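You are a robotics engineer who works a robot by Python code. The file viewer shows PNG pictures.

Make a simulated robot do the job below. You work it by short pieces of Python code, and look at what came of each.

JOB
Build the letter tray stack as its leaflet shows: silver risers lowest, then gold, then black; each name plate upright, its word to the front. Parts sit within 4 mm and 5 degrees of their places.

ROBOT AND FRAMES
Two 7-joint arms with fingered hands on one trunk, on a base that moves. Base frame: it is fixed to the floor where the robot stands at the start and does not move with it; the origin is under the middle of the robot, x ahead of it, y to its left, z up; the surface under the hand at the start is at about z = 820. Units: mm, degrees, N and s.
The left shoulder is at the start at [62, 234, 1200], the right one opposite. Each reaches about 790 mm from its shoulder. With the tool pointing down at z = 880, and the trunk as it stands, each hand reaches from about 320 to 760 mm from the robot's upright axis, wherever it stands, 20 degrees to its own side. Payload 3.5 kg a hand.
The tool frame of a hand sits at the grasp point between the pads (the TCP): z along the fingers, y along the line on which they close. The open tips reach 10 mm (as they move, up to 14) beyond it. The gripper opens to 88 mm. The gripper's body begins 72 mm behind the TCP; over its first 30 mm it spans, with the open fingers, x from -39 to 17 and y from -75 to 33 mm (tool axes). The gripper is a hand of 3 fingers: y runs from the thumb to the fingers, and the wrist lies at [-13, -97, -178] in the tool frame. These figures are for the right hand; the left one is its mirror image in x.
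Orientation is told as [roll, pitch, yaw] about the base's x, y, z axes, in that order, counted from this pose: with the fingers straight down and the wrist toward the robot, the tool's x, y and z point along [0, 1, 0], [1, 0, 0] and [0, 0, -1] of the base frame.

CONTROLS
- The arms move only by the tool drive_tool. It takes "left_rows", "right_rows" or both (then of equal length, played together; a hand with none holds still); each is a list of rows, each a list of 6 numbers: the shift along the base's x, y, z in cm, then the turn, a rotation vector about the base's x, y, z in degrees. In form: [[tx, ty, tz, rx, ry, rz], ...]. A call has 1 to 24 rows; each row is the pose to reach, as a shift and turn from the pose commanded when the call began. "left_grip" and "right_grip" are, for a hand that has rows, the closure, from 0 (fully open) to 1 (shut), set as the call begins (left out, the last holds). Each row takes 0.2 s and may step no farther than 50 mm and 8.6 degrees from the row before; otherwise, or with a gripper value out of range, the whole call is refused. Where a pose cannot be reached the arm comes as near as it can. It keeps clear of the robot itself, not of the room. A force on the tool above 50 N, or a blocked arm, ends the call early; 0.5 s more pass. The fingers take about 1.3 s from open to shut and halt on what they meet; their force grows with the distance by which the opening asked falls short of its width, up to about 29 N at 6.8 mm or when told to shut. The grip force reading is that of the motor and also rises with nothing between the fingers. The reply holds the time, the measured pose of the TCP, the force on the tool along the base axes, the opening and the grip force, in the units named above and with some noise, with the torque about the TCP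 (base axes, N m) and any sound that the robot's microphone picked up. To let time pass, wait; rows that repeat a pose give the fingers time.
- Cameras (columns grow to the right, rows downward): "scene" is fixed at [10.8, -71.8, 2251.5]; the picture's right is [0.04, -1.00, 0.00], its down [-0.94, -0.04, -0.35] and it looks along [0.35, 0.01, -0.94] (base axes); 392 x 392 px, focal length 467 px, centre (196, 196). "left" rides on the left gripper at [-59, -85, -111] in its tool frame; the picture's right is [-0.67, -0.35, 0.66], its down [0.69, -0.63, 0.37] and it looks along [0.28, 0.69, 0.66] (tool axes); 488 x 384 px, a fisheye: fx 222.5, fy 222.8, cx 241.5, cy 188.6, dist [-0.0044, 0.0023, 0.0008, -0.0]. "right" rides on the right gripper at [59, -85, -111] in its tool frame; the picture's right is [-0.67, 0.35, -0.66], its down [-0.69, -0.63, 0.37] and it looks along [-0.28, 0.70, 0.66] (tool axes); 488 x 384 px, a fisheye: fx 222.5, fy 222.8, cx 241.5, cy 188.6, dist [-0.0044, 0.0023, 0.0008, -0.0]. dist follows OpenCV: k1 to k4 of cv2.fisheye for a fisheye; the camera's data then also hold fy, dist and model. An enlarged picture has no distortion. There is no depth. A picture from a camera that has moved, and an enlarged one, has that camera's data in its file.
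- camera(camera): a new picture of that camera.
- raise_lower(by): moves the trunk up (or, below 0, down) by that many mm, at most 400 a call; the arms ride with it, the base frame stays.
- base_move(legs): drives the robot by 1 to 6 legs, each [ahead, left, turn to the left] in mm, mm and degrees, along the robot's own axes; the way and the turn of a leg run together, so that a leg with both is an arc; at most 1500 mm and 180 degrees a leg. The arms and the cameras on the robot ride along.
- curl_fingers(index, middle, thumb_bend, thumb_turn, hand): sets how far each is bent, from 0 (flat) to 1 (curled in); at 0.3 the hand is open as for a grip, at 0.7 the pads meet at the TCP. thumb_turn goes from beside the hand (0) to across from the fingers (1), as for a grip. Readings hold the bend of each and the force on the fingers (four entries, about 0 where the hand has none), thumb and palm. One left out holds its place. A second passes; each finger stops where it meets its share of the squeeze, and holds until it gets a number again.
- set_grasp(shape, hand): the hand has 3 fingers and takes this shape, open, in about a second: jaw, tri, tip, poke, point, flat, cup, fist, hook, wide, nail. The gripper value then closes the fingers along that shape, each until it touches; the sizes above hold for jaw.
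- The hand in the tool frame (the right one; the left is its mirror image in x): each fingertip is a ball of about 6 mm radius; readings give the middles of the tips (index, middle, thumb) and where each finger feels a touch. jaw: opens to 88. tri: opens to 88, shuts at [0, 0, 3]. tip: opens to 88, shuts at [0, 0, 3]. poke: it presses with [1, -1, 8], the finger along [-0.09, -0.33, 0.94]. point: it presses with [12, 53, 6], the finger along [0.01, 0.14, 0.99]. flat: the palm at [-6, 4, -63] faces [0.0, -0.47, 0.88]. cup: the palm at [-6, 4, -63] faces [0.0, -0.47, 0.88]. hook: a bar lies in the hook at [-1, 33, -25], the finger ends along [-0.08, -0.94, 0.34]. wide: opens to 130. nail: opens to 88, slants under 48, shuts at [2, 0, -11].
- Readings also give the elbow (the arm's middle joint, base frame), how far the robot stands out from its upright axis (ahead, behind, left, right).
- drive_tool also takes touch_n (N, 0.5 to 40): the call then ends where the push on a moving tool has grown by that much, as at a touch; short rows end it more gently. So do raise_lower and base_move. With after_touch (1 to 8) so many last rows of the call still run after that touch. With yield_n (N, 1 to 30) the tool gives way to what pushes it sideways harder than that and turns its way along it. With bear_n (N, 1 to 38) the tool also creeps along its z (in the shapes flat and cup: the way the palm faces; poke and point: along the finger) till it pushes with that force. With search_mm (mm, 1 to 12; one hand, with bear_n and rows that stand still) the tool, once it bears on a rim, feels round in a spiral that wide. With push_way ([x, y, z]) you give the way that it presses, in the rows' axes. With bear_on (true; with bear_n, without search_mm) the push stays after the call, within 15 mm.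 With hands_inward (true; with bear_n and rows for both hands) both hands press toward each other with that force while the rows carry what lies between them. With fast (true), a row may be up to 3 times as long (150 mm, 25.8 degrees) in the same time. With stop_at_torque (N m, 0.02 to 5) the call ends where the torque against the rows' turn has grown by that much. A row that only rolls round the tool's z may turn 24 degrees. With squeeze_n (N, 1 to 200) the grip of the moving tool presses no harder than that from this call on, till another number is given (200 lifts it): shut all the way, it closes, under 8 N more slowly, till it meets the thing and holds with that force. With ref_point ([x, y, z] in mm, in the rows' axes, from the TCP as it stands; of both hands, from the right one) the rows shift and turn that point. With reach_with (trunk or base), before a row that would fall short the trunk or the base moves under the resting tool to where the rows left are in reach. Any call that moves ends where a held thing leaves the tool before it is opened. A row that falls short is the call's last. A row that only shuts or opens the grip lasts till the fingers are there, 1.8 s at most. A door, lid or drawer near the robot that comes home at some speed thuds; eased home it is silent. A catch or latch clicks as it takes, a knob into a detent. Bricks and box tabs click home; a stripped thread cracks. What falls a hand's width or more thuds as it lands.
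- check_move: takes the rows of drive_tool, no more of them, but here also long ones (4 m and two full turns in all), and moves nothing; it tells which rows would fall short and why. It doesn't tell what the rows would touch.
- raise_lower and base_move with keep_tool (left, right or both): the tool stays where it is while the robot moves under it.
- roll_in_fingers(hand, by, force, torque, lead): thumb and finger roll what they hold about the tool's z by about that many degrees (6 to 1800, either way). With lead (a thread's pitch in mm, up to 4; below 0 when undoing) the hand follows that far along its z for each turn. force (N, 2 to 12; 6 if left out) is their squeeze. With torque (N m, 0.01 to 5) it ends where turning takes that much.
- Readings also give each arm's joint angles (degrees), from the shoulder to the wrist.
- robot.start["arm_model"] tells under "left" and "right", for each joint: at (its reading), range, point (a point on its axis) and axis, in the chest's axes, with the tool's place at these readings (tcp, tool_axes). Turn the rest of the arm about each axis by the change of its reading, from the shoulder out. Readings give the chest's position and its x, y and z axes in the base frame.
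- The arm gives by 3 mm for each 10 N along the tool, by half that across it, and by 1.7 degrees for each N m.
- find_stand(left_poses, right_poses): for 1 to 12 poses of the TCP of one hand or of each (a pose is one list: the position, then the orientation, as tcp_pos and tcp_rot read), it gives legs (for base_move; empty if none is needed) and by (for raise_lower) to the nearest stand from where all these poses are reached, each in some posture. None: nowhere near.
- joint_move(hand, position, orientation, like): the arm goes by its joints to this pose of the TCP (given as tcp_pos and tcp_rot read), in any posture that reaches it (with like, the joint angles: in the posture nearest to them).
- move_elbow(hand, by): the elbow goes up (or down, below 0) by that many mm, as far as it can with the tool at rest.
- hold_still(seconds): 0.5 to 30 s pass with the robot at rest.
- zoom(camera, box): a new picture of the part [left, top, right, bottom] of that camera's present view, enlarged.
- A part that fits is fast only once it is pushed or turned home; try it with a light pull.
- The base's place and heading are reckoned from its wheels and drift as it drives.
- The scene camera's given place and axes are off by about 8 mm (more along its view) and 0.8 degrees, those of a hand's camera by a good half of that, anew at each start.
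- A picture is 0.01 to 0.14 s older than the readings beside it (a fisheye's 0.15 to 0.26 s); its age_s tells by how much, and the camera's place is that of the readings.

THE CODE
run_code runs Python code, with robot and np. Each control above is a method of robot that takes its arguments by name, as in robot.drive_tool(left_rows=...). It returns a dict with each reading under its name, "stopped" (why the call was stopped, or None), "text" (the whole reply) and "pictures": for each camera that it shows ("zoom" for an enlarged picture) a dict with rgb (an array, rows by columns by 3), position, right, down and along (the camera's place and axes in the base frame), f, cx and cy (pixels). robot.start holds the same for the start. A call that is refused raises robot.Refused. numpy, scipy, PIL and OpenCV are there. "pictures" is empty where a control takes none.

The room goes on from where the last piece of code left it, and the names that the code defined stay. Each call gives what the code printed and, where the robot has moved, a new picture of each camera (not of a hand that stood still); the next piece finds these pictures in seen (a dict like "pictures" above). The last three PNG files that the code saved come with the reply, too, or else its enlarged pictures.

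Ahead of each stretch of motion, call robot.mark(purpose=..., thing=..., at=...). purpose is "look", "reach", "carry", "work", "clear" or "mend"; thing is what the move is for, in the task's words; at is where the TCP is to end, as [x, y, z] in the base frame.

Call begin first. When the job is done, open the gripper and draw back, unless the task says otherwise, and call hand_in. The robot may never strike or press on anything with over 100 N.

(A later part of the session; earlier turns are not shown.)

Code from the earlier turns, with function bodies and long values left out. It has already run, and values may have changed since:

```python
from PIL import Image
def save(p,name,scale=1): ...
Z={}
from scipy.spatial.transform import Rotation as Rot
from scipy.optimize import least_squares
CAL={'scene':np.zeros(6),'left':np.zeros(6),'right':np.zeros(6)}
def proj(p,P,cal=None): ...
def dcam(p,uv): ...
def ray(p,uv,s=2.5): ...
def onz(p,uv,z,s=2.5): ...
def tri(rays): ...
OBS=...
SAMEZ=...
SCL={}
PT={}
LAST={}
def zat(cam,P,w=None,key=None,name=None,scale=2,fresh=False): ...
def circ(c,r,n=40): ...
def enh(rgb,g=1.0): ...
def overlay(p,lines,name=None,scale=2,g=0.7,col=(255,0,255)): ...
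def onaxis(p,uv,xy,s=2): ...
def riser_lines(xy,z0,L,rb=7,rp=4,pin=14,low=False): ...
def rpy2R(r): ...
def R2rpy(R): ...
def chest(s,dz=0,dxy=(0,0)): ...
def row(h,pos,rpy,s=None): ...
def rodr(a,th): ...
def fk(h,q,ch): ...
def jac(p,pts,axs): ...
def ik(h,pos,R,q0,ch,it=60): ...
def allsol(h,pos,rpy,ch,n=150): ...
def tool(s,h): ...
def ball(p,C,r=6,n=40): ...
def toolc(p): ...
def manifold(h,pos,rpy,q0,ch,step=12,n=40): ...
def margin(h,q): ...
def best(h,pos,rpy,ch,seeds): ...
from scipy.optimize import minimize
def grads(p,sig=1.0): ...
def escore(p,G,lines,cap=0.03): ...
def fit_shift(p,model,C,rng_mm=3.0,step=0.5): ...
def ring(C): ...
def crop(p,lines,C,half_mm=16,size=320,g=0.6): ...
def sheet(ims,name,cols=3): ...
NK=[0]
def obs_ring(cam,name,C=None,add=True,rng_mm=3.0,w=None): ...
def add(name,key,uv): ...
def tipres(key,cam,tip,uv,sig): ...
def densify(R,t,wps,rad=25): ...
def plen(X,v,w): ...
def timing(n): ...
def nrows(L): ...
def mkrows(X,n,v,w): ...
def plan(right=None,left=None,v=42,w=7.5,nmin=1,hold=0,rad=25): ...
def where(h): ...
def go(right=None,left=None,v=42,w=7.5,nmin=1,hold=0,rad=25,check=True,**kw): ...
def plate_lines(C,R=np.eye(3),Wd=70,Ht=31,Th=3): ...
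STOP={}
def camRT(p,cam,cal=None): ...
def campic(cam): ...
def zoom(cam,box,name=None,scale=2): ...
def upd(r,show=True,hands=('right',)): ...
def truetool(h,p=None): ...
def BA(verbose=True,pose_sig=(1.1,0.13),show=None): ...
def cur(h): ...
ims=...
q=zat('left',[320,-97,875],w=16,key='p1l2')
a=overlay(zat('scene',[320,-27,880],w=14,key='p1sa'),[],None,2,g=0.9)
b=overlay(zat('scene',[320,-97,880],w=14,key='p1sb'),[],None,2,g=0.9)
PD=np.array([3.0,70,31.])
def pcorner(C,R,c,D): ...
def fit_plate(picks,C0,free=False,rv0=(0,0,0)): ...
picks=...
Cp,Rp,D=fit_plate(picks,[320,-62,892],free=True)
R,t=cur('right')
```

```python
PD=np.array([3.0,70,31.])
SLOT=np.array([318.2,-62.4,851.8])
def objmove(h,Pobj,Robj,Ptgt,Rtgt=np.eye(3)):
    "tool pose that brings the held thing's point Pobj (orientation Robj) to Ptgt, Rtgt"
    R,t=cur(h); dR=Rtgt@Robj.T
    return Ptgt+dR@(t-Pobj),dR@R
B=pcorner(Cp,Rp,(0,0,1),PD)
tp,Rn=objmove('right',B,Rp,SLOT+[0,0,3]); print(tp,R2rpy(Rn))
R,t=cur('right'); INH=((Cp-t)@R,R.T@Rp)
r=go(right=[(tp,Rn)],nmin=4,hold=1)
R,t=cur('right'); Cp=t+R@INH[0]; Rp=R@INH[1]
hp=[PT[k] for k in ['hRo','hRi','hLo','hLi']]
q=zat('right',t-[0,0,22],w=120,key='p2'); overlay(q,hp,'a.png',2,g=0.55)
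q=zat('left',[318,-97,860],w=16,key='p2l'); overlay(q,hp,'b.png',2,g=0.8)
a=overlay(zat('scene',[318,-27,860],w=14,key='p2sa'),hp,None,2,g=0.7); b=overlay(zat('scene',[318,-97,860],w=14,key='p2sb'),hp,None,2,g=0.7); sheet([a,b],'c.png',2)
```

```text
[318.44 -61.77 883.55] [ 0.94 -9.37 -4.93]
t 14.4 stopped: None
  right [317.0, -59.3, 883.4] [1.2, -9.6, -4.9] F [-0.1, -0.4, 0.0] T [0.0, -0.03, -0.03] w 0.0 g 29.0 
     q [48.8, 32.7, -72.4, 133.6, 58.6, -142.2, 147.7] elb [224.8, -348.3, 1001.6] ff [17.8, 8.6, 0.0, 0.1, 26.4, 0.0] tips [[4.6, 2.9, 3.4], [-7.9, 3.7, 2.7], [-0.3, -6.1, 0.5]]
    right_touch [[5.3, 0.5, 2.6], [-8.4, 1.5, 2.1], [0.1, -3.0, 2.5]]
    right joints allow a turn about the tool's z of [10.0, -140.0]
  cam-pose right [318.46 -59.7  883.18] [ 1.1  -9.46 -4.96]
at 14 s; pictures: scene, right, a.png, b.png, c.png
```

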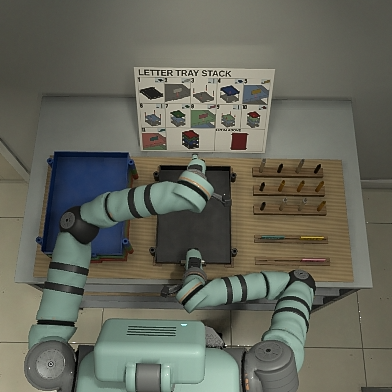

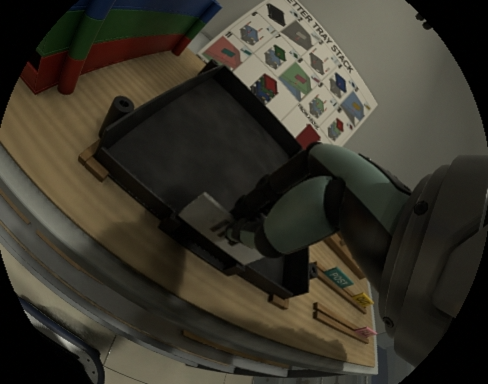

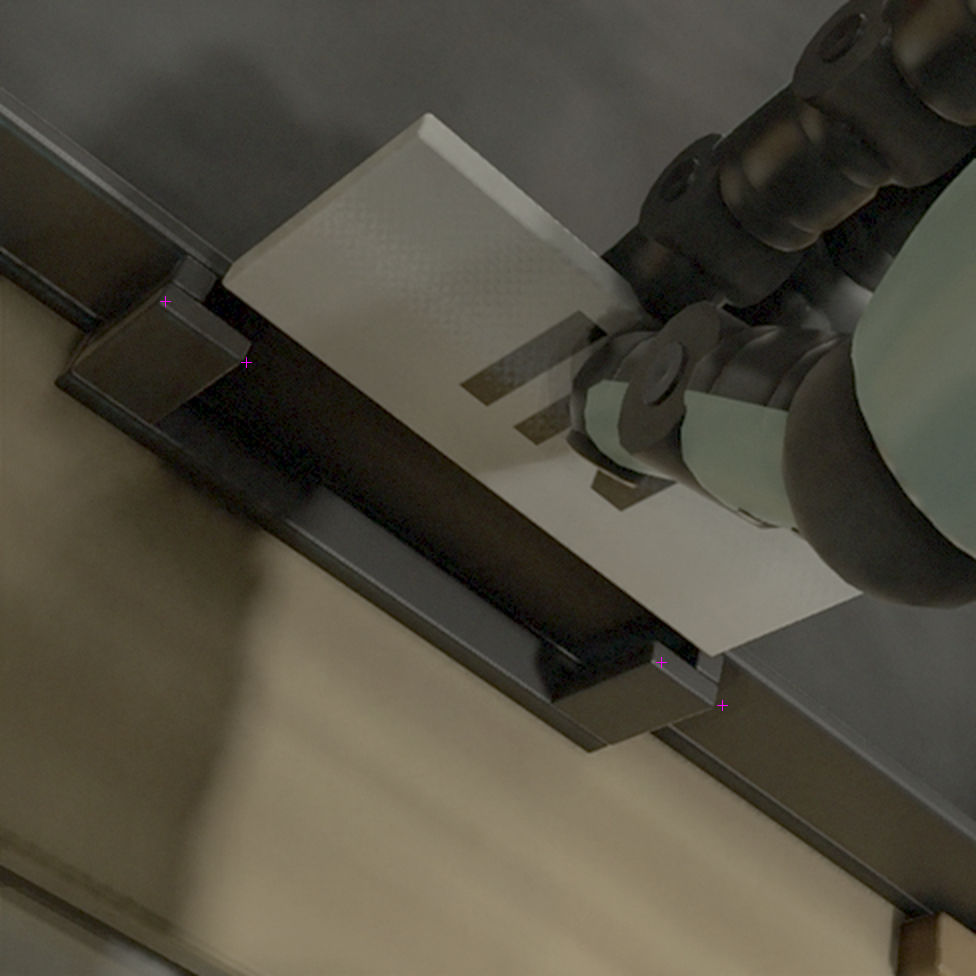

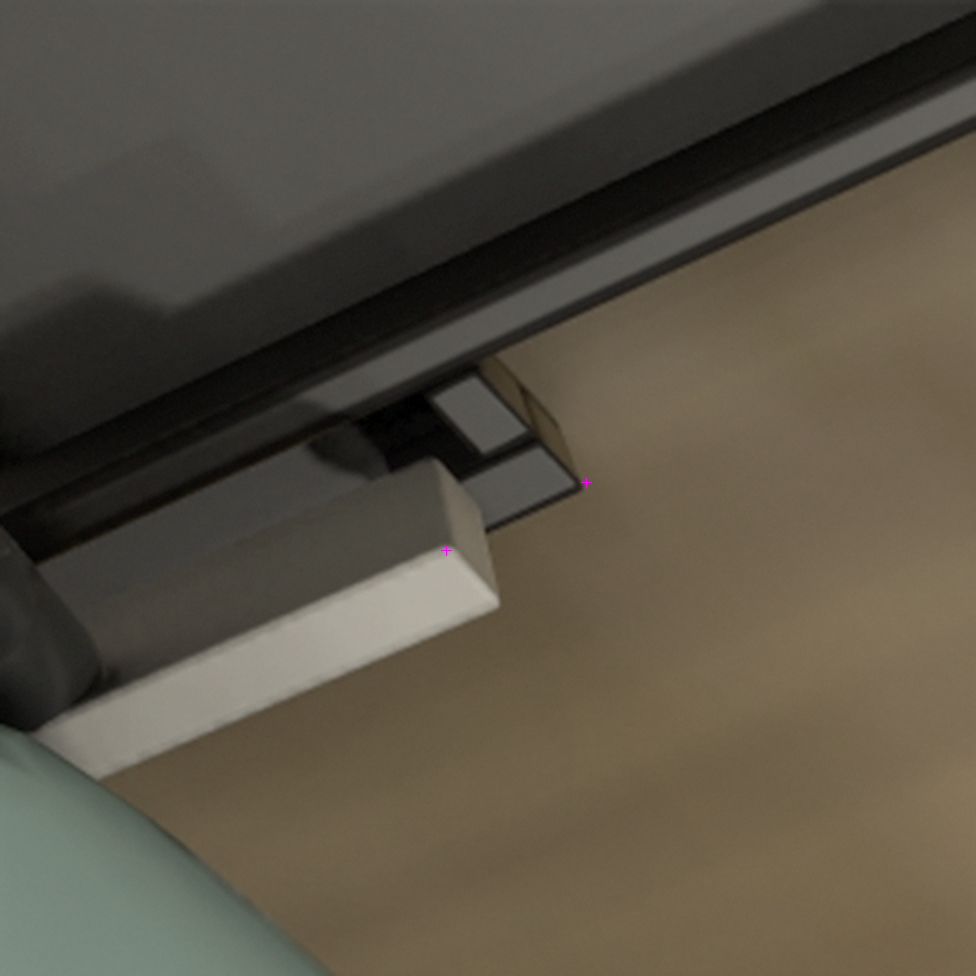

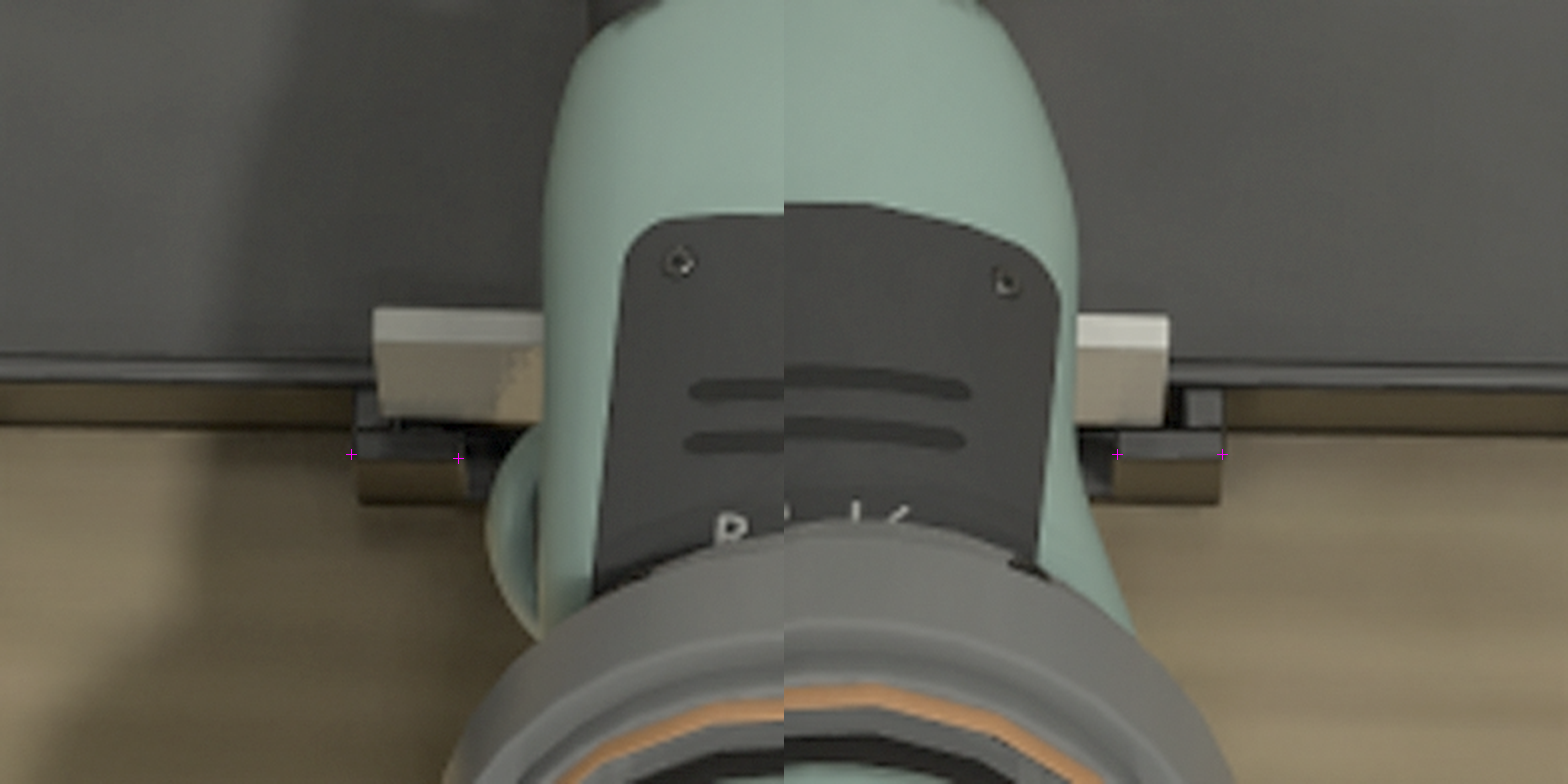

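```python
def localize(obs,sig=(1.2,0.14),px=0.8):
    "obs: (key, 3D point or name, uv in the saved scale); all of one stop"
    p0=Z[obs[0][0]]; cam=p0['cam']; sg=np.array([sig[0]]*3+[sig[1]]*3)
    def f(x): return np.concatenate([(proj(Z[k],PT[P] if isinstance(P,str) else np.array(P,float),CAL[cam]+x)-np.array(uv)/SCL[k])/px for k,P,uv in obs]+[x/sg])
    s=least_squares(f,np.zeros(6),loss='soft_l1',f_scale=2.); STOP[p0['stop']]=s.x
    print('stop',p0['stop'],s.x,'res',np.round(s.fun[:-6]*px,1))
def ringobs(cam,C,rng_mm=5,w=None):
    C=PT[C] if isinstance(C,str) else np.array(C,float); NK[0]+=1; key=f'z{NK[0]}'
    q=zat(cam,C,w=w or (50 if cam=='scene' else 60),key=key,scale=1); Cn,x=fit_shift(q,ring,C,rng_mm)
    return (key,C,proj(q,Cn))
def debias(key,obs):
    d=np.mean([np.array(uv)/SCL[key]-proj(Z[key],PT[P] if isinstance(P,str) else np.array(P,float)) for P,uv in obs],0); Z[key]['cx']+=d[0]; Z[key]['cy']+=d[1]
localize([('p2','hLo',(158,299)),('p2','hLi',(243,360)),('p2','hRi',(652,660)),('p2','hRo',(715,707)),ringobs('right','sFL'),ringobs('right','sBL')])
localize([('p2l','hRo',(583,487)),ringobs('left','sFR'),ringobs('left','sFL'),ringobs('left','sBR')])
debias('p2l',[('hRo',(583,487))]); debias('p2sa',[('hLo',(354,457))]); debias('p2sb',[('hRo',(441,456)),('hRi',(334,455))])
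picks=[('p2',(1,1,0),(429,112)),('p2',(-1,1,1),(222,284)),('p2',(-1,-1,1),(715,657)),('p2l',(1,-1,1),(438,457)),('p2l',(1,-1,0),(451,546)),('p2l',(-1,-1,0),(500,603)),('p2l',(-1,-1,1),(482,513)),
('p2sa',(1,1,0),(372,307)),('p2sa',(-1,1,0),(373,339)),('p2sa',(-1,1,1),(380,416)),('p2sb',(1,-1,0),(385,315)),('p2sb',(-1,-1,0),(385,347)),('p2sb',(-1,-1,1),(381,425))]
Cp,Rp,D=fit_plate(picks,Cp,free=True)
for c in [(0,1,1),(0,0,1),(0,-1,1)]: print(c,pcorner(Cp,Rp,c,D))
for uv in [(430,399),(481,456),(478,369),(531,432)]: print(onz(Z['p2l'],uv,851.75,2))
R,t=cur('right'); print(t,R2rpy(R))
```

```text
stop ('right', 4) [ 1.27 -0.12 -1.15  0.05 -0.21 -0.35] res [ 1.8  0.  -0.5  0.4  0.4  0.7 -0.5 -0.9 -0.2 -0.3 -0.4  0.1]
stop ('left', 1) [ 0.21  0.07 -0.58  0.04  0.   -0.04] res [-0.1 -0.1 -0.1  0.5  0.4  0.4  0.1 -0.4]
plate top mid [317.97 -61.01 887.88] rot [-0.24  1.23 -0.89] dims [ 2.88 70.01 31.32] sd [0.07 0.06 0.22 0.14 0.13 0.11] res px [-3 -5  0 -5 -1 -1 -1  2 -2  1 -1  2  1 -2  3  2  1  0  5  4  3  1  3  0  2  2]
(0, 1, 1) [317.84 -26.13 856.41]
(0, 0, 1) [317.3  -61.13 856.56]
(0, -1, 1) [316.75 -96.13 856.71]
[320.08 -98.04 851.75]
[316.85 -98.03 851.75]
[ 320.39 -101.8   851.75]
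[ 316.89 -101.59  851.75]
[317.89 -59.77 884.51] [ 0.94 -9.25 -4.61]
at 14 s; pictures: 136_zoom.png, 137_zoom.png, 138_zoom.png
```

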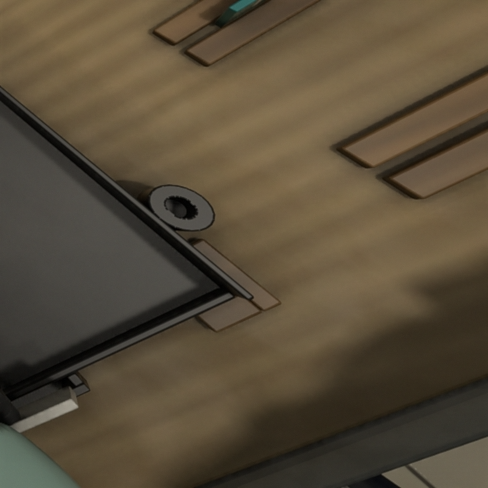

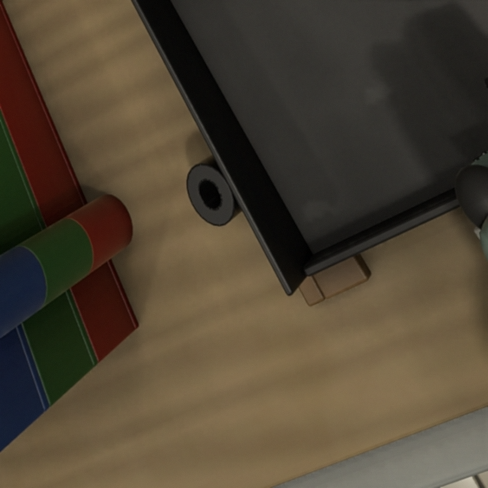

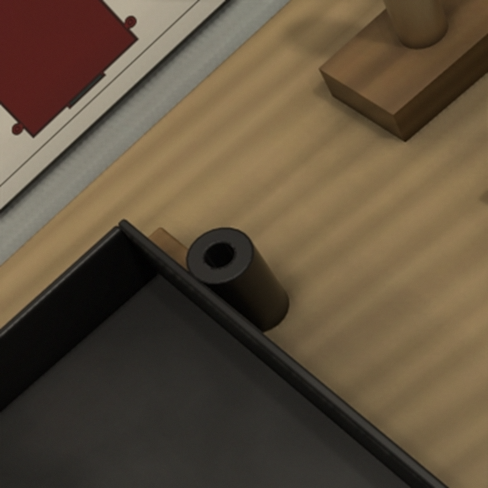

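```python
def dummy(): Image.new('RGB',(8,8)).save('_.png')
PD=np.array([3.0,70,31.3]); SLOT=np.array([318.4,-62.45,851.8])
B=pcorner(Cp,Rp,(0,0,1),PD)
R,t=cur('right'); INH=((Cp-t)@R,R.T@Rp)
tp,Rn=objmove('right',B,Rp,SLOT+[0,0,2.5])
def rowto(h,pos,Rn=None):
    R,t=cur(h); Rn=R if Rn is None else (rpy2R(Rn) if np.ndim(Rn)==1 else Rn)
    return np.round(np.concatenate([(np.array(pos)-t)/10,np.degrees(Rot.from_matrix(Rn@R.T).as_rotvec())]),4).tolist()
rows=[rowto('right',tp-[0,0,d],Rn) for d in [0,1.5,3,5,9,14,19,22,24]]
robot.mark(purpose='carry',thing='white name plate IN',at=(tp-[0,0,22]).tolist())
r=upd(robot.drive_tool(right_rows=rows,touch_n=2.5)); where('right')
R,t=cur('right')
q=zat('right',t-[0,0,15],w=120,key='p3'); overlay(q,hp,'a.png',1.5,g=0.55)
q=zat('left',[318,-97,860],w=16,key='p3l'); a=overlay(q,hp,None,784/488,g=0.8)
b=overlay(zat('scene',[318,-62,860],w=40,key='p3s'),hp,None,2,g=0.7); sheet([a,b],'c.png',2)
```

```text
t 16.7 stopped: stopped in row 9 (right hand): the force on the tool changed by as much as was asked; the commanded pose now lies on the row's line, as far along as the tool got
  right [318.0, -61.2, 862.4] [1.3, -10.4, -3.9] F [1.5, -0.5, 0.9] T [-0.02, 0.01, -0.02] w 0.0 g 28.9 
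     q [49.9, 34.5, -78.1, 131.6, 50.6, -133.9, 145.8] elb [225.5, -354.3, 1003.7] ff [18.0, 8.8, 0.1, 0.1, 26.0, 0.0] tips [[4.6, 2.9, 3.4], [-7.9, 3.7, 2.7], [0.8, -6.1, 1.0]]
    right_touch [[4.5, 0.4, 3.7], [-7.4, 0.9, 2.0], [1.3, -2.9, 1.2]]
    right joints allow a turn about the tool's z of [50.0, -150.0]
    stopped in row 9 (right hand) the force on the tool changed by as much as was asked; the commanded pose now lies on the row's line, as far along as the tool got
  cam-pose right [319.41 -61.69 860.98] [  1.27 -10.38  -4.03]
at 17 s; pictures: scene, right, a.png, c.png
```

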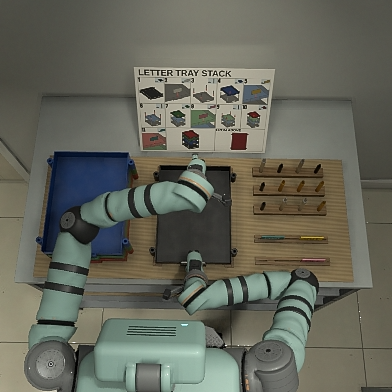

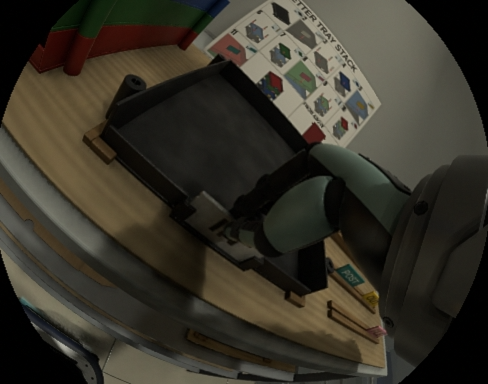

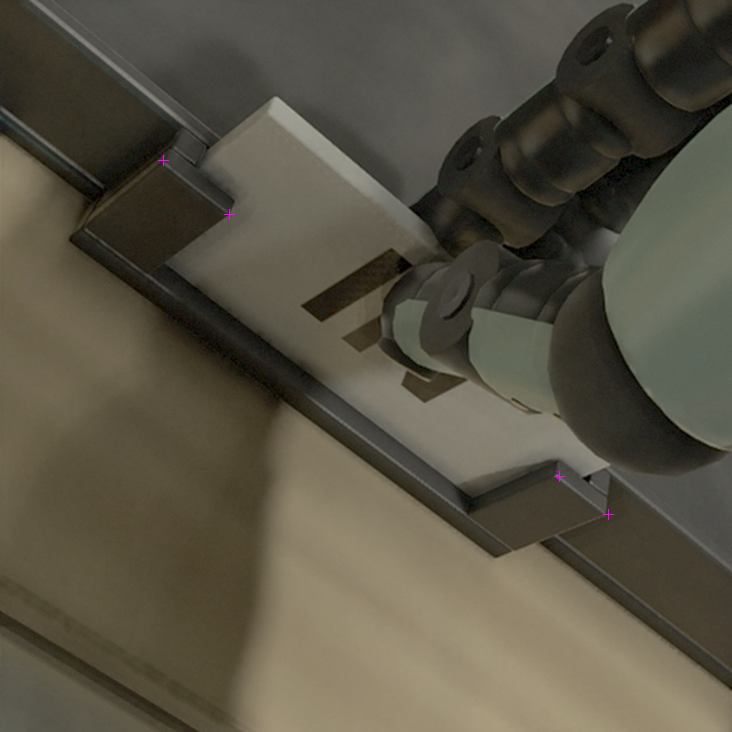

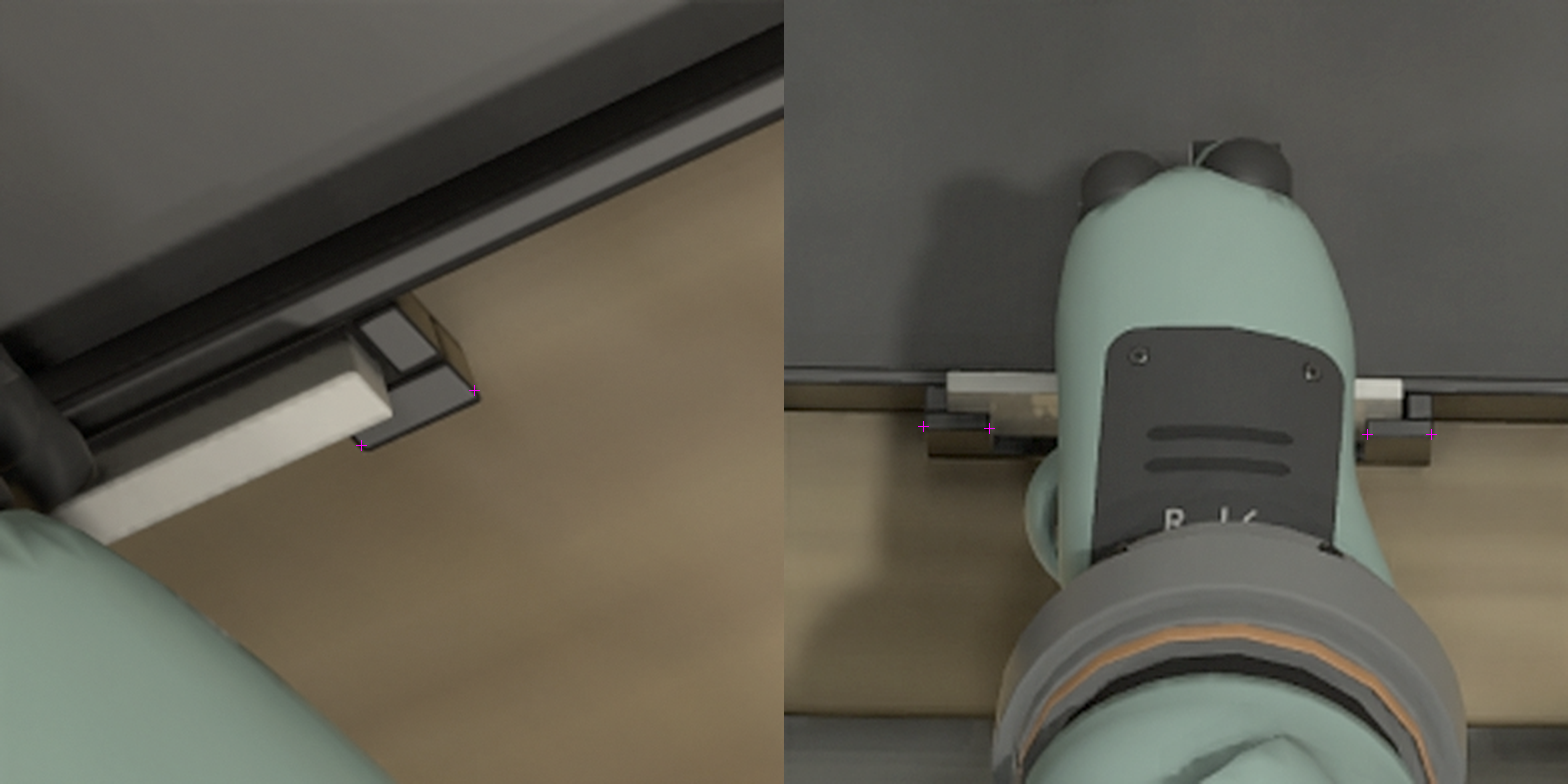

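```python
print('plate top z',onaxis(Z['p3'],(276,96),[319.9,-27.4],1.5))
robot.mark(purpose='work',thing='white name plate IN, press home',at=[319,-61.5,859])
r=upd(robot.drive_tool(right_rows=[[0,0,-0.1*d,0,0,0] for d in [1.5,3,4.5,6]],touch_n=10)); where('right'); print([l for l in r['text'].split('\n') if 'sound' in l or 'heard' in l or 'click' in l])
R,t=cur('right')
q=zat('right',t-[0,0,15],w=120,key='p3'); overlay(q,hp,'a.png',1.5,g=0.55)
```

```text
plate top z [319.97 -27.16 865.09]
t 18.1 stopped: stopped in row 4 (right hand): the force on the tool changed by as much as was asked; the commanded pose now lies on the row's line, as far along as the tool got
  right [317.3, -62.3, 862.3] [1.3, -10.5, -3.9] F [0.2, 0.9, 2.3] T [0.02, 0.0, 0.01] w 0.0 g 28.6 
     q [49.8, 34.7, -78.0, 131.7, 50.2, -133.5, 145.4] elb [223.6, -354.4, 1002.8] ff [18.0, 10.0, 0.0, 0.0, 26.9, 0.1] tips [[5.8, 3.1, 2.9], [-7.9, 3.7, 2.7], [0.8, -6.1, 1.0]]
    right_touch [[5.0, -0.6, 3.2], [-8.7, 1.6, 2.5], [0.9, -2.9, 2.2]]
    right joints allow a turn about the tool's z of [50.0, -160.0]
    stopped in row 4 (right hand) the force on the tool changed by as much as was asked; the commanded pose now lies on the row's line, as far along as the tool got
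  cam-pose right [317.81 -62.65 860.82] [  1.32 -10.44  -3.95]
[]
at 18 s; pictures: scene, a.png
```

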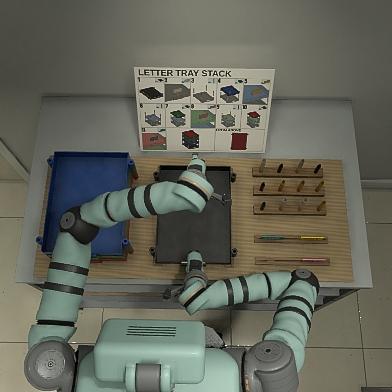

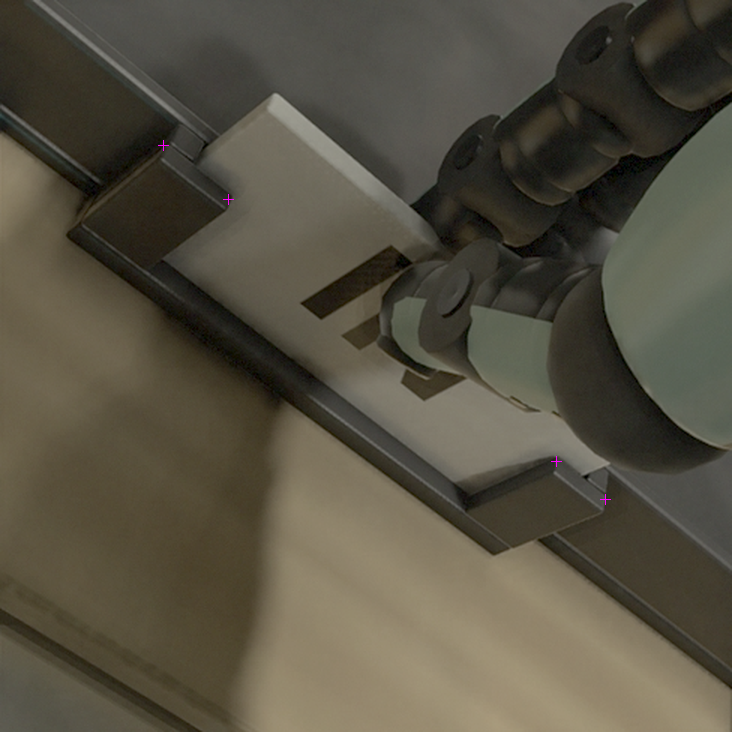

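```python
robot.mark(purpose='work',thing='white name plate IN, light pull to check',at=[318,-62,864])
r=upd(robot.drive_tool(right_rows=[[0,0,0.1*d,0,0,0] for d in [1,2,3,3,3]],touch_n=5)); where('right')
R,t=cur('right')
q=zat('right',t-[0,0,15],w=120,key='p3'); overlay(q,hp,'a.png',1.5,g=0.55)
```

```text
t 19.4 stopped: None
  right [318.0, -61.4, 862.7] [1.3, -10.4, -3.9] F [-0.2, -0.3, 0.4] T [0.02, -0.01, 0.04] w 0.0 g 28.8 
     q [49.7, 34.5, -77.7, 131.7, 50.6, -133.9, 145.5] elb [223.6, -354.4, 1002.8] ff [17.6, 9.2, 0.0, 0.0, 26.5, 0.0] tips [[5.8, 3.1, 2.9], [-7.9, 3.7, 2.7], [0.8, -6.1, 1.0]]
    left_mean force [-0.02, 0.21, -0.06]
    right_mean force [0.86, -0.04, -0.64]
    right_touch [[5.1, 0.4, 2.4], [-8.6, 0.8, 1.9], [1.2, -3.4, 2.4]]
    right joints allow a turn about the tool's z of [50.0, -150.0]
  cam-pose right [319.9  -62.12 861.16] [  1.32 -10.4   -3.99]
at 19 s; pictures: scene, a.png
```

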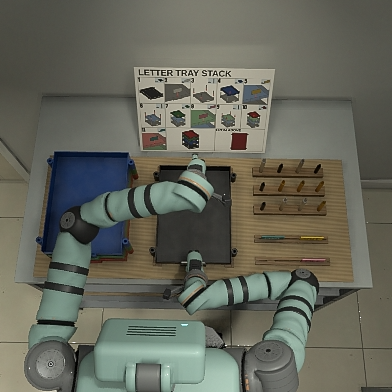

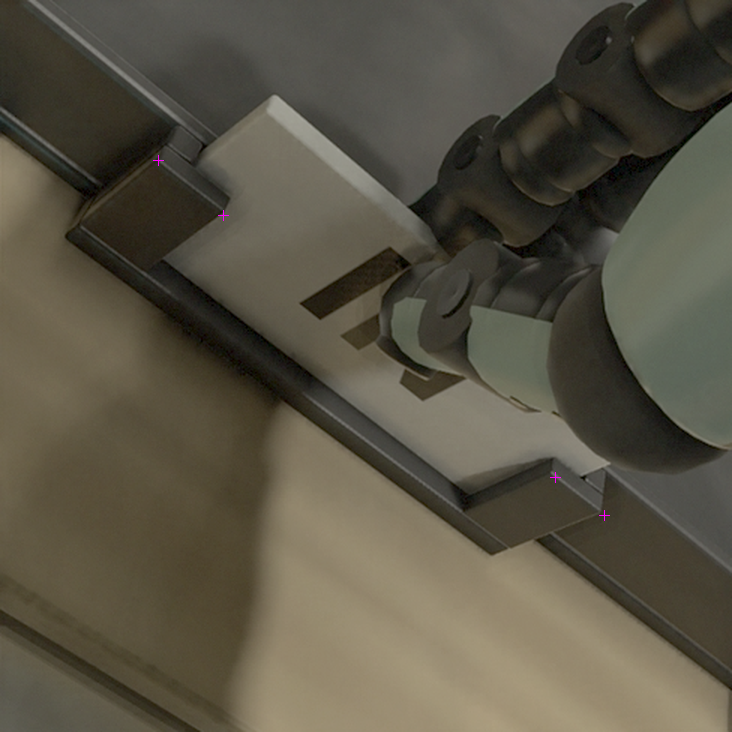

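```python
r=upd(robot.drive_tool(right_rows=[[0,0,0.1*d,0,0,0] for d in [1.5,3,3,3]],touch_n=4)); where('right')
R,t=cur('right')
q=zat('right',t-[0,0,15],w=120,key='p3'); overlay(q,hp,'a.png',1.5,g=0.55)
```

```text
t 20.3 stopped: None
  right [317.2, -62.1, 866.4] [1.3, -10.4, -3.9] F [0.5, 0.0, 0.3] T [0.0, 0.02, 0.03] w 0.0 g 29.3 
     q [49.5, 34.5, -77.0, 132.4, 51.4, -135.0, 145.6] elb [225.9, -354.3, 1003.9] ff [17.6, 9.4, 0.1, 0.0, 26.3, 0.1] tips [[5.4, 1.7, 3.6], [-7.9, 3.7, 2.7], [0.8, -6.1, 1.0]]
    left_mean force [0.02, -0.41, 0.15]
    right_mean force [0.93, -0.22, -0.64]
    right_touch [[4.5, 0.5, 3.3], [-8.1, 0.2, 2.4], [0.7, -3.4, 2.0]]
    right joints allow a turn about the tool's z of [50.0, -150.0]
  cam-pose right [318.1  -62.13 866.26] [  1.27 -10.37  -3.94]
at 20 s; pictures: scene, right, a.png
```

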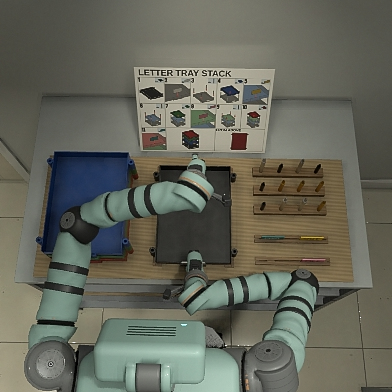

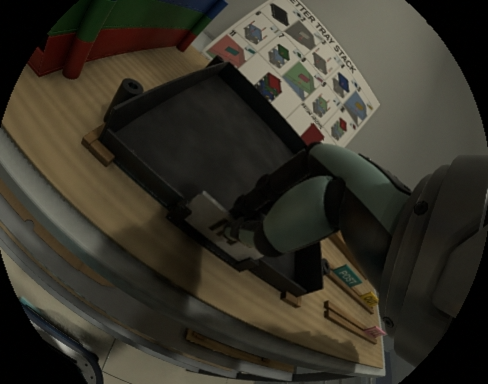

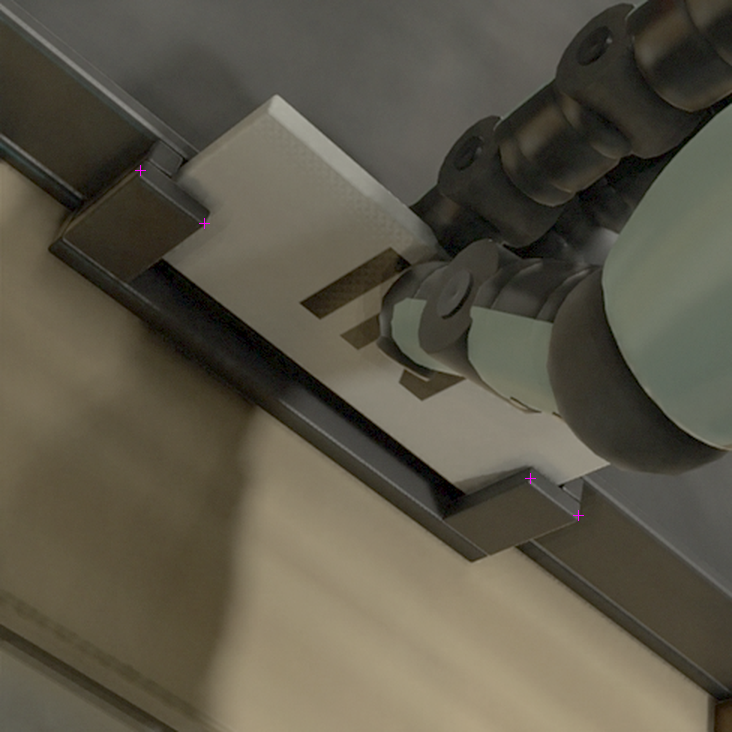

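```python
robot.mark(purpose='work',thing='white name plate IN, seat it',at=[318,-62,860])
r=upd(robot.drive_tool(right_rows=[[0,0,-0.1*d,0,0,0] for d in [3,5,7,9,11,13]],touch_n=16)); where('right')
R,t=cur('right')
q=zat('right',t-[0,0,15],w=120,key='p3'); overlay(q,hp,'a.png',1.2,g=0.55)
print(robot.check_move(right_rows=[rowto('right',[325,-62,930],[0,0,0]),rowto('right',[480,-337,985],[0,0,0]),rowto('right',[498,-337,915],[0,0,0])],left_rows=[rowto('left',[480,50,1160],[0,0,-25]),rowto('left',[520,200,1130],[0,0,-50]),rowto('left',[565,300,1100],[0,0,-65])])['text'])
```

```text
t 22.3 stopped: stopped in row 6 (right hand): the force on the tool changed by as much as was asked; the commanded pose now lies on the row's line, as far along as the tool got
  right [317.3, -63.7, 862.3] [1.4, -10.6, -3.9] F [-0.6, 0.4, 3.4] T [0.04, 0.02, 0.01] w 0.0 g 29.1 
     q [49.2, 34.6, -77.7, 131.7, 49.4, -133.4, 144.9] elb [222.5, -357.1, 1001.8] ff [17.6, 10.8, 0.0, 0.1, 27.7, 0.0] tips [[4.4, 3.4, 2.3], [-4.8, 4.5, 2.7], [0.8, -6.1, 1.0]]
    right_touch [[5.5, -0.5, 2.7], [-4.0, 1.1, 1.6], [0.8, -2.7, 1.7]]
    right joints allow a turn about the tool's z of [50.0, -160.0]
    stopped in row 6 (right hand) the force on the tool changed by as much as was asked; the commanded pose now lies on the row's line, as far along as the tool got
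  cam-pose right [318.2  -62.46 862.11] [  1.49 -10.68  -4.01]
every row is in reach
left fingertips at the last pose, as now bent (base frame): [[581.0, 254.0, 1099.0], [594.0, 259.0, 1098.0], [543.0, 346.0, 1099.0]]
right fingertips at the last pose, as now bent (base frame): [[500.0, -332.0, 910.0], [501.0, -342.0, 910.0], [491.0, -336.0, 912.0]]
at 22 s; pictures: scene, right, a.png
```

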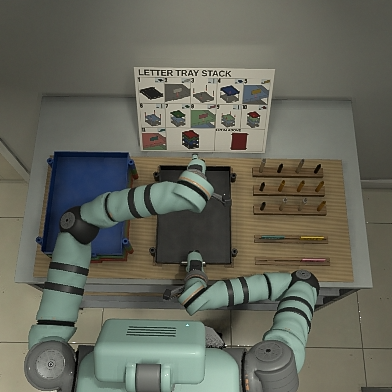

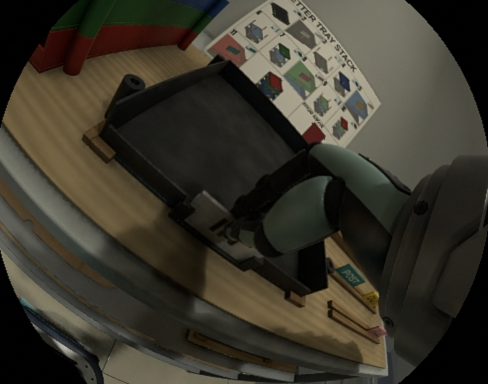

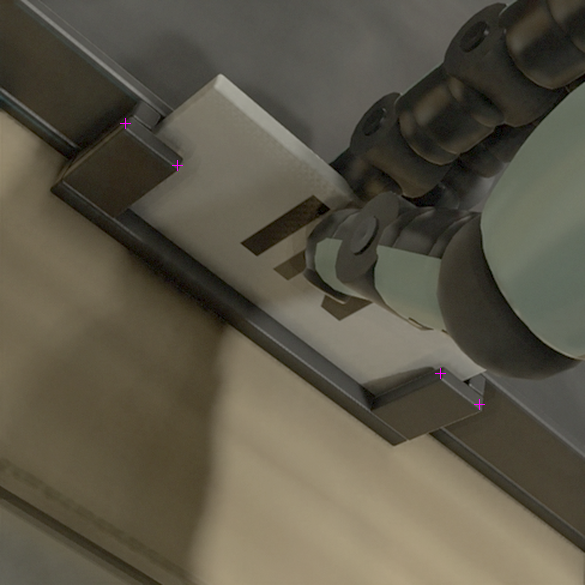

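```python
PT['bFL']=PT['bFR']+[0,249,0]; PT['bBR']=PT['bFR']+[249,0,0]; SAMEZ[1]+=['bFL','bBR']
ims=[obs_ring('scene',n) for n in ['bFL','bBR','bFR','bBL']]+[obs_ring('left',n) for n in ['bFR','bBL']]
for n in ['bFR','bBL']: OBS[n]=[o for o in OBS[n] if o[0]!='st']
sheet([i.resize((160,160)) for i in ims],'a.png',6)
robot.mark(purpose='clear',thing='white name plate IN',at=[318,-62,864])
r=upd(robot.drive_tool(right_rows=[[0,0,0.2,0,0,0]]*2,right_grip=0.6),False)
robot.mark(purpose='reach',thing='silver riser 1',at=[499,-335,915])
r=go(right=[([322,-62,935],[0,-4,0],30),([470,-310,985],[0,0,0],30),([499,-335,962],[0,0,0])],left=[([500,150,1150],[0,0,-40],80),([569,303,1104],[0,0,-65])])
R,t=cur('right')
q=zat('right',PT['t21']-[0,0,25],w=120,key='r21'); overlay(q,[PT[k] for k in PT if (k[0]=='t' and len(k)==3) or k[:4] in('rack',)],'b.png',2,g=0.7)
```

```text
scene bFL z23 shift [-0.13  0.41] -> on z [358.1  380.93 950.39]
scene bBR z24 shift [0.03 0.14] -> on z [607.35 132.18 950.39]
scene bFR z25 shift [-0.44 -0.03] -> on z [357.93 132.46 950.39]
scene bBL z26 shift [0.02 0.38] -> on z [607.4  380.76 950.44]
left bFR z27 shift [-0.48 -0.69] -> on z [358.16 133.39 950.39]
left bBL z28 shift [ 0.07 -0.81] -> on z [608.03 382.69 950.44]
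t 26.3 stopped: None
  right [498.6, -337.1, 961.0] [-0.1, 0.0, 0.0] F [-0.2, -0.1, -0.4] T [-0.01, 0.0, -0.01] w 34.0 g 0.1 
     q [41.0, 68.9, -30.1, 104.5, 76.8, -80.4, 62.3] elb [151.2, -496.2, 1110.5] ff [0.0, 0.0, 0.0, 0.0, 0.0, 0.1] tips [[4.7, 24.1, 4.3], [-8.8, 24.3, 3.7], [-0.3, -25.1, 3.1]]
  left [568.4, 304.1, 1104.9] [-0.2, -0.2, -65.0] F [0.7, 0.1, 0.1] T [0.0, -0.04, 0.01] w 87.6 g 0.1 
     q [72.2, 38.6, 4.4, 53.5, 113.6, -136.8, -2.5] elb [286.8, 360.6, 1142.7] ff [0.0, 0.0, 0.0, 0.1, 0.0, 0.0] tips [[-5.1, 49.3, 2.4], [9.2, 49.7, 2.9], [0.0, -50.5, 0.9]]
    left joints allow a turn about the tool's z of [20.0, -170.0]
    right joints allow a turn about the tool's z of [70.0, -130.0]
  cam-pose right [ 498.   -337.5   960.39] [ 0.11  0.06 -0.08]
  cam-pose left [ 566.22  303.77 1105.33] [ -0.18  -0.15 -65.07]
at 26 s; pictures: scene, right, left, a.png, b.png
```

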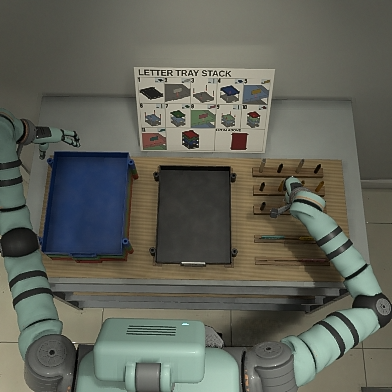

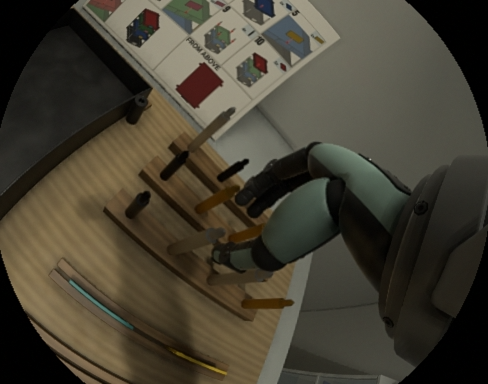

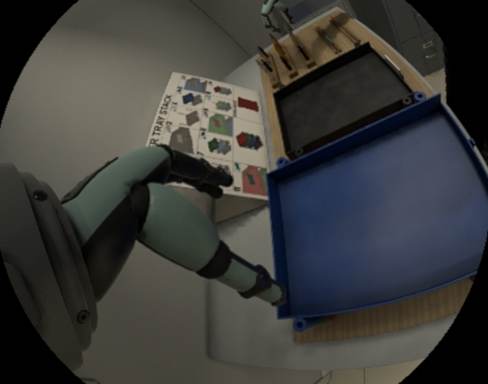

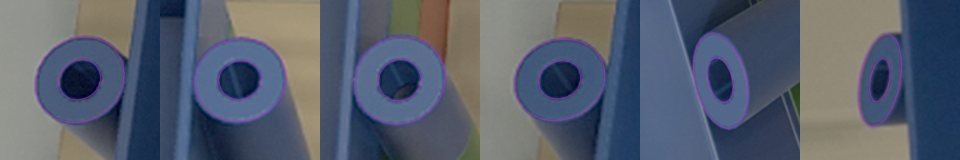

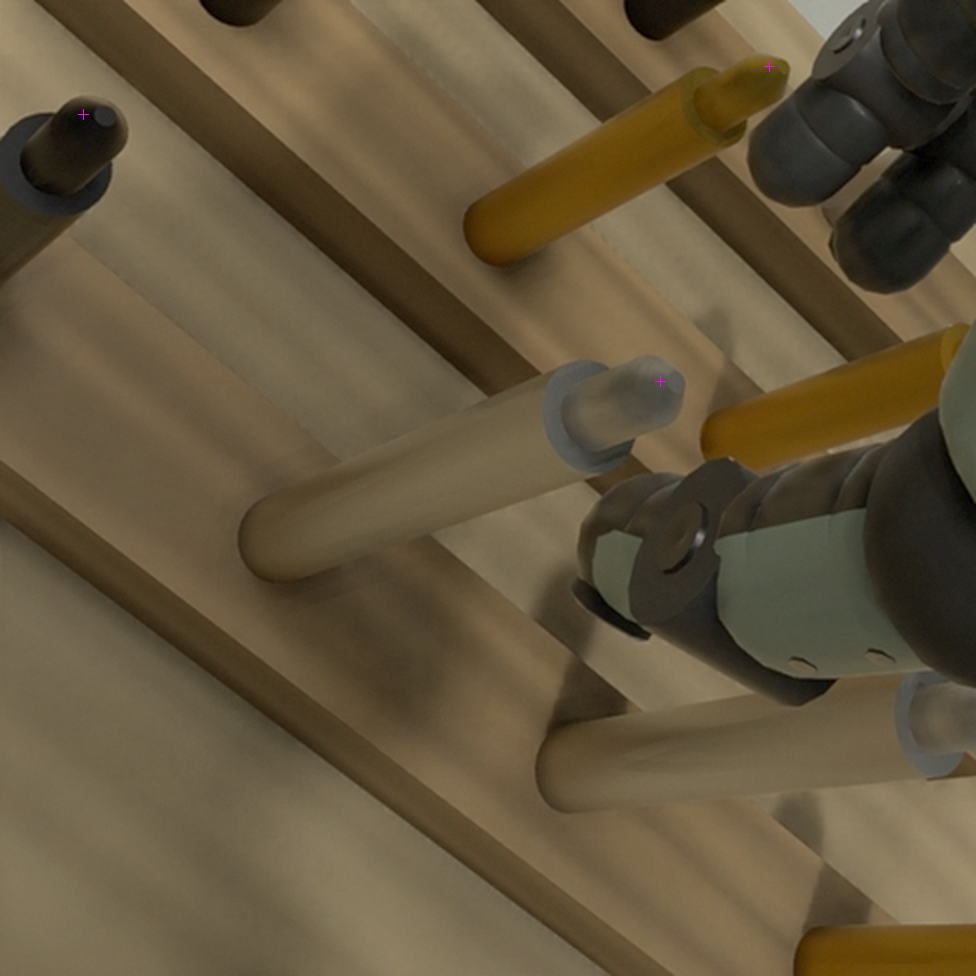

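```python
RB,RP,PIN,CONE,RT=6.25,4.0,16.,4.,1.4
LEN={'s':80.,'g':62.,'k':44.}
KIND=dict(t00='s',t02='s',t21='s',t22='s',t11='g',t12='g',t13='g',t23='g',t01='k',t03='k',t10='k',t20='k')
def riser_model(p,T,L,a=np.array([0,0,1.]),low=False,top=True,rb=None,skip=0):
    "T: top tip; a: up axis"
    rb=rb or RB; cam=camRT(p,p['cam'])[1]; a=a/np.linalg.norm(a)
    d=cam-T; d=d-(d@a)*a; dist=np.linalg.norm(d); d/=dist; b=np.cross(a,d)
    def sil(z0,r0,z1,r1,n):
        out=[]
        for sg in (1,-1):
            c=r0/dist; u=c*d+sg*np.sqrt(1-c*c)*b
            out.append(np.linspace(T-z0*a+r0*u,T-z1*a+r1*u,n))
        return out
    def arc(z,r,a0,a1,n):
        th=np.radians(np.linspace(a0,a1,n)); return T-z*a+r*(np.outer(np.cos(th),d)+np.outer(np.sin(th),b))
    ls=sil(PIN+skip,rb,PIN+L,rb,int((L-skip)/2))+[arc(PIN+L,rb,-90,90,16)]
    if top: ls+=[arc(PIN,rb,-125,125,22)]+sil(CONE,RP,PIN-1,RP,8)+sil(0,RT,CONE,RP,4)
    if low: ls+=sil(PIN+L+5,RP,2*PIN+L-CONE,RP,8)+sil(2*PIN+L-CONE,RP,2*PIN+L,RT,5)
    return ls
def riserobs(cam,name,T=None,rng_mm=4,key=None,w=None,addobs=False):
    T=PT[name] if T is None else T; L=LEN[KIND[name]]
    if key is None:
        NK[0]+=1; key=f'z{NK[0]}'
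        if cam not in LAST: campic(cam)
        uv=proj(LAST[cam],np.array([T,T-[0,0,L+PIN]])); zat(cam,T-[0,0,(L+PIN)/2],w=w or max(50,np.abs(uv[0]-uv[1]).max()*1.25+20),key=key,scale=1)
    q=Z[key]; Tn,x=fit_shift(q,lambda C:riser_model(q,C,L),T,rng_mm)
    uv=proj(q,Tn-[0,0,PIN+L/2])*SCL[key]
    return (key,T-[0,0,PIN+L/2],uv),crop(q,riser_model(q,Tn,L),Tn-[0,0,PIN+L/2],half_mm=L/2+18,size=320,g=0.7),x
q=Z['r21']; G=grads(q,1.0)
def sc(x): return -escore(q,G,riser_model(q,PT['t21']+[x[0],x[1],x[2]],80,rb=x[3]))
Tn,x=fit_shift(q,lambda C:riser_model(q,C,80),PT['t21'],4); print(x,Tn-PT['t21'])
for rb in [6.0,6.2,6.4,6.6,6.8]:
    s_=minimize(lambda x:sc([x[0],x[1],x[2],rb]),Tn-PT['t21'],method='Nelder-Mead'); print(rb,s_.x,round(s_.fun*1000,2))
ims=[]; ob=[]
for n in ['t21','t20','t11','t10','t00','t01','t23']:
    o,im,x=riserobs('right',n); ob.append(o); ims.append(im); print(n,x)
ob.append(ringobs('right','sBR'))
localize(ob)
sheet(ims,'a.png',4)
ims=[obs_ring('left',n,rng_mm=6) for n in ['bBL','bBR','bFR','sFL','sBL','sBR','sFR']]+[obs_ring('scene','sBL')]
sheet([i.resize((200,200)) for i in ims],'b.png',4)
```

```text
[1.3  0.94] [ 0.6  -1.15  0.94]
6.0 [-0.37 -0.73  2.28] -12.09
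6.2 [-0.31 -0.53  2.76] -13.53
6.4 [ 0.77 -1.25  0.86] -14.56
6.6 [ 1.79 -1.9  -0.72] -14.55
6.8 [ 2.8  -2.57 -2.55] -13.37
t21 [1.26 0.94]
t20 [1.67 1.27]
t11 [1.64 1.04]
t10 [1.8  1.28]
t00 [1.56 1.56]
t01 [2.   1.32]
t23 [0.94 0.86]
stop ('right', 11) [-0.54 -0.6  -0.6  -0.09 -0.31 -0.06] res [ 1.2 -0.3 -1.3 -0.3  0.4  0.9 -0.9  0.9  0.1 -0.6 -0.9  0.8  1.5 -1.6  2.6 -0.8]
left bBL z37 shift [ 1.5  -2.54] -> on z [609.86 383.31 950.44]
left bBR z38 shift [-0.19 -3.27] -> on z [608.23 136.01 950.39]
left bFR z39 shift [ 0.71 -4.4 ] -> on z [360.78 137.91 950.39]
left sFL z40 shift [ 0.08 -3.78] -> on z [354.89  66.93 869.29]
left sBL z41 shift [-0.91 -2.49] -> on z [603.1   65.4  869.39]
left sBR z42 shift [-2.68 -2.99] -> on z [ 601.8  -179.51  869.33]
left sFR z43 shift [-1.14 -5.36] -> on z [ 355.02 -176.74  869.39]
scene sBL z44 shift [-0.58  0.4 ] -> on z [602.46  61.74 869.39]
at 26 s; pictures: a.png, b.png
```

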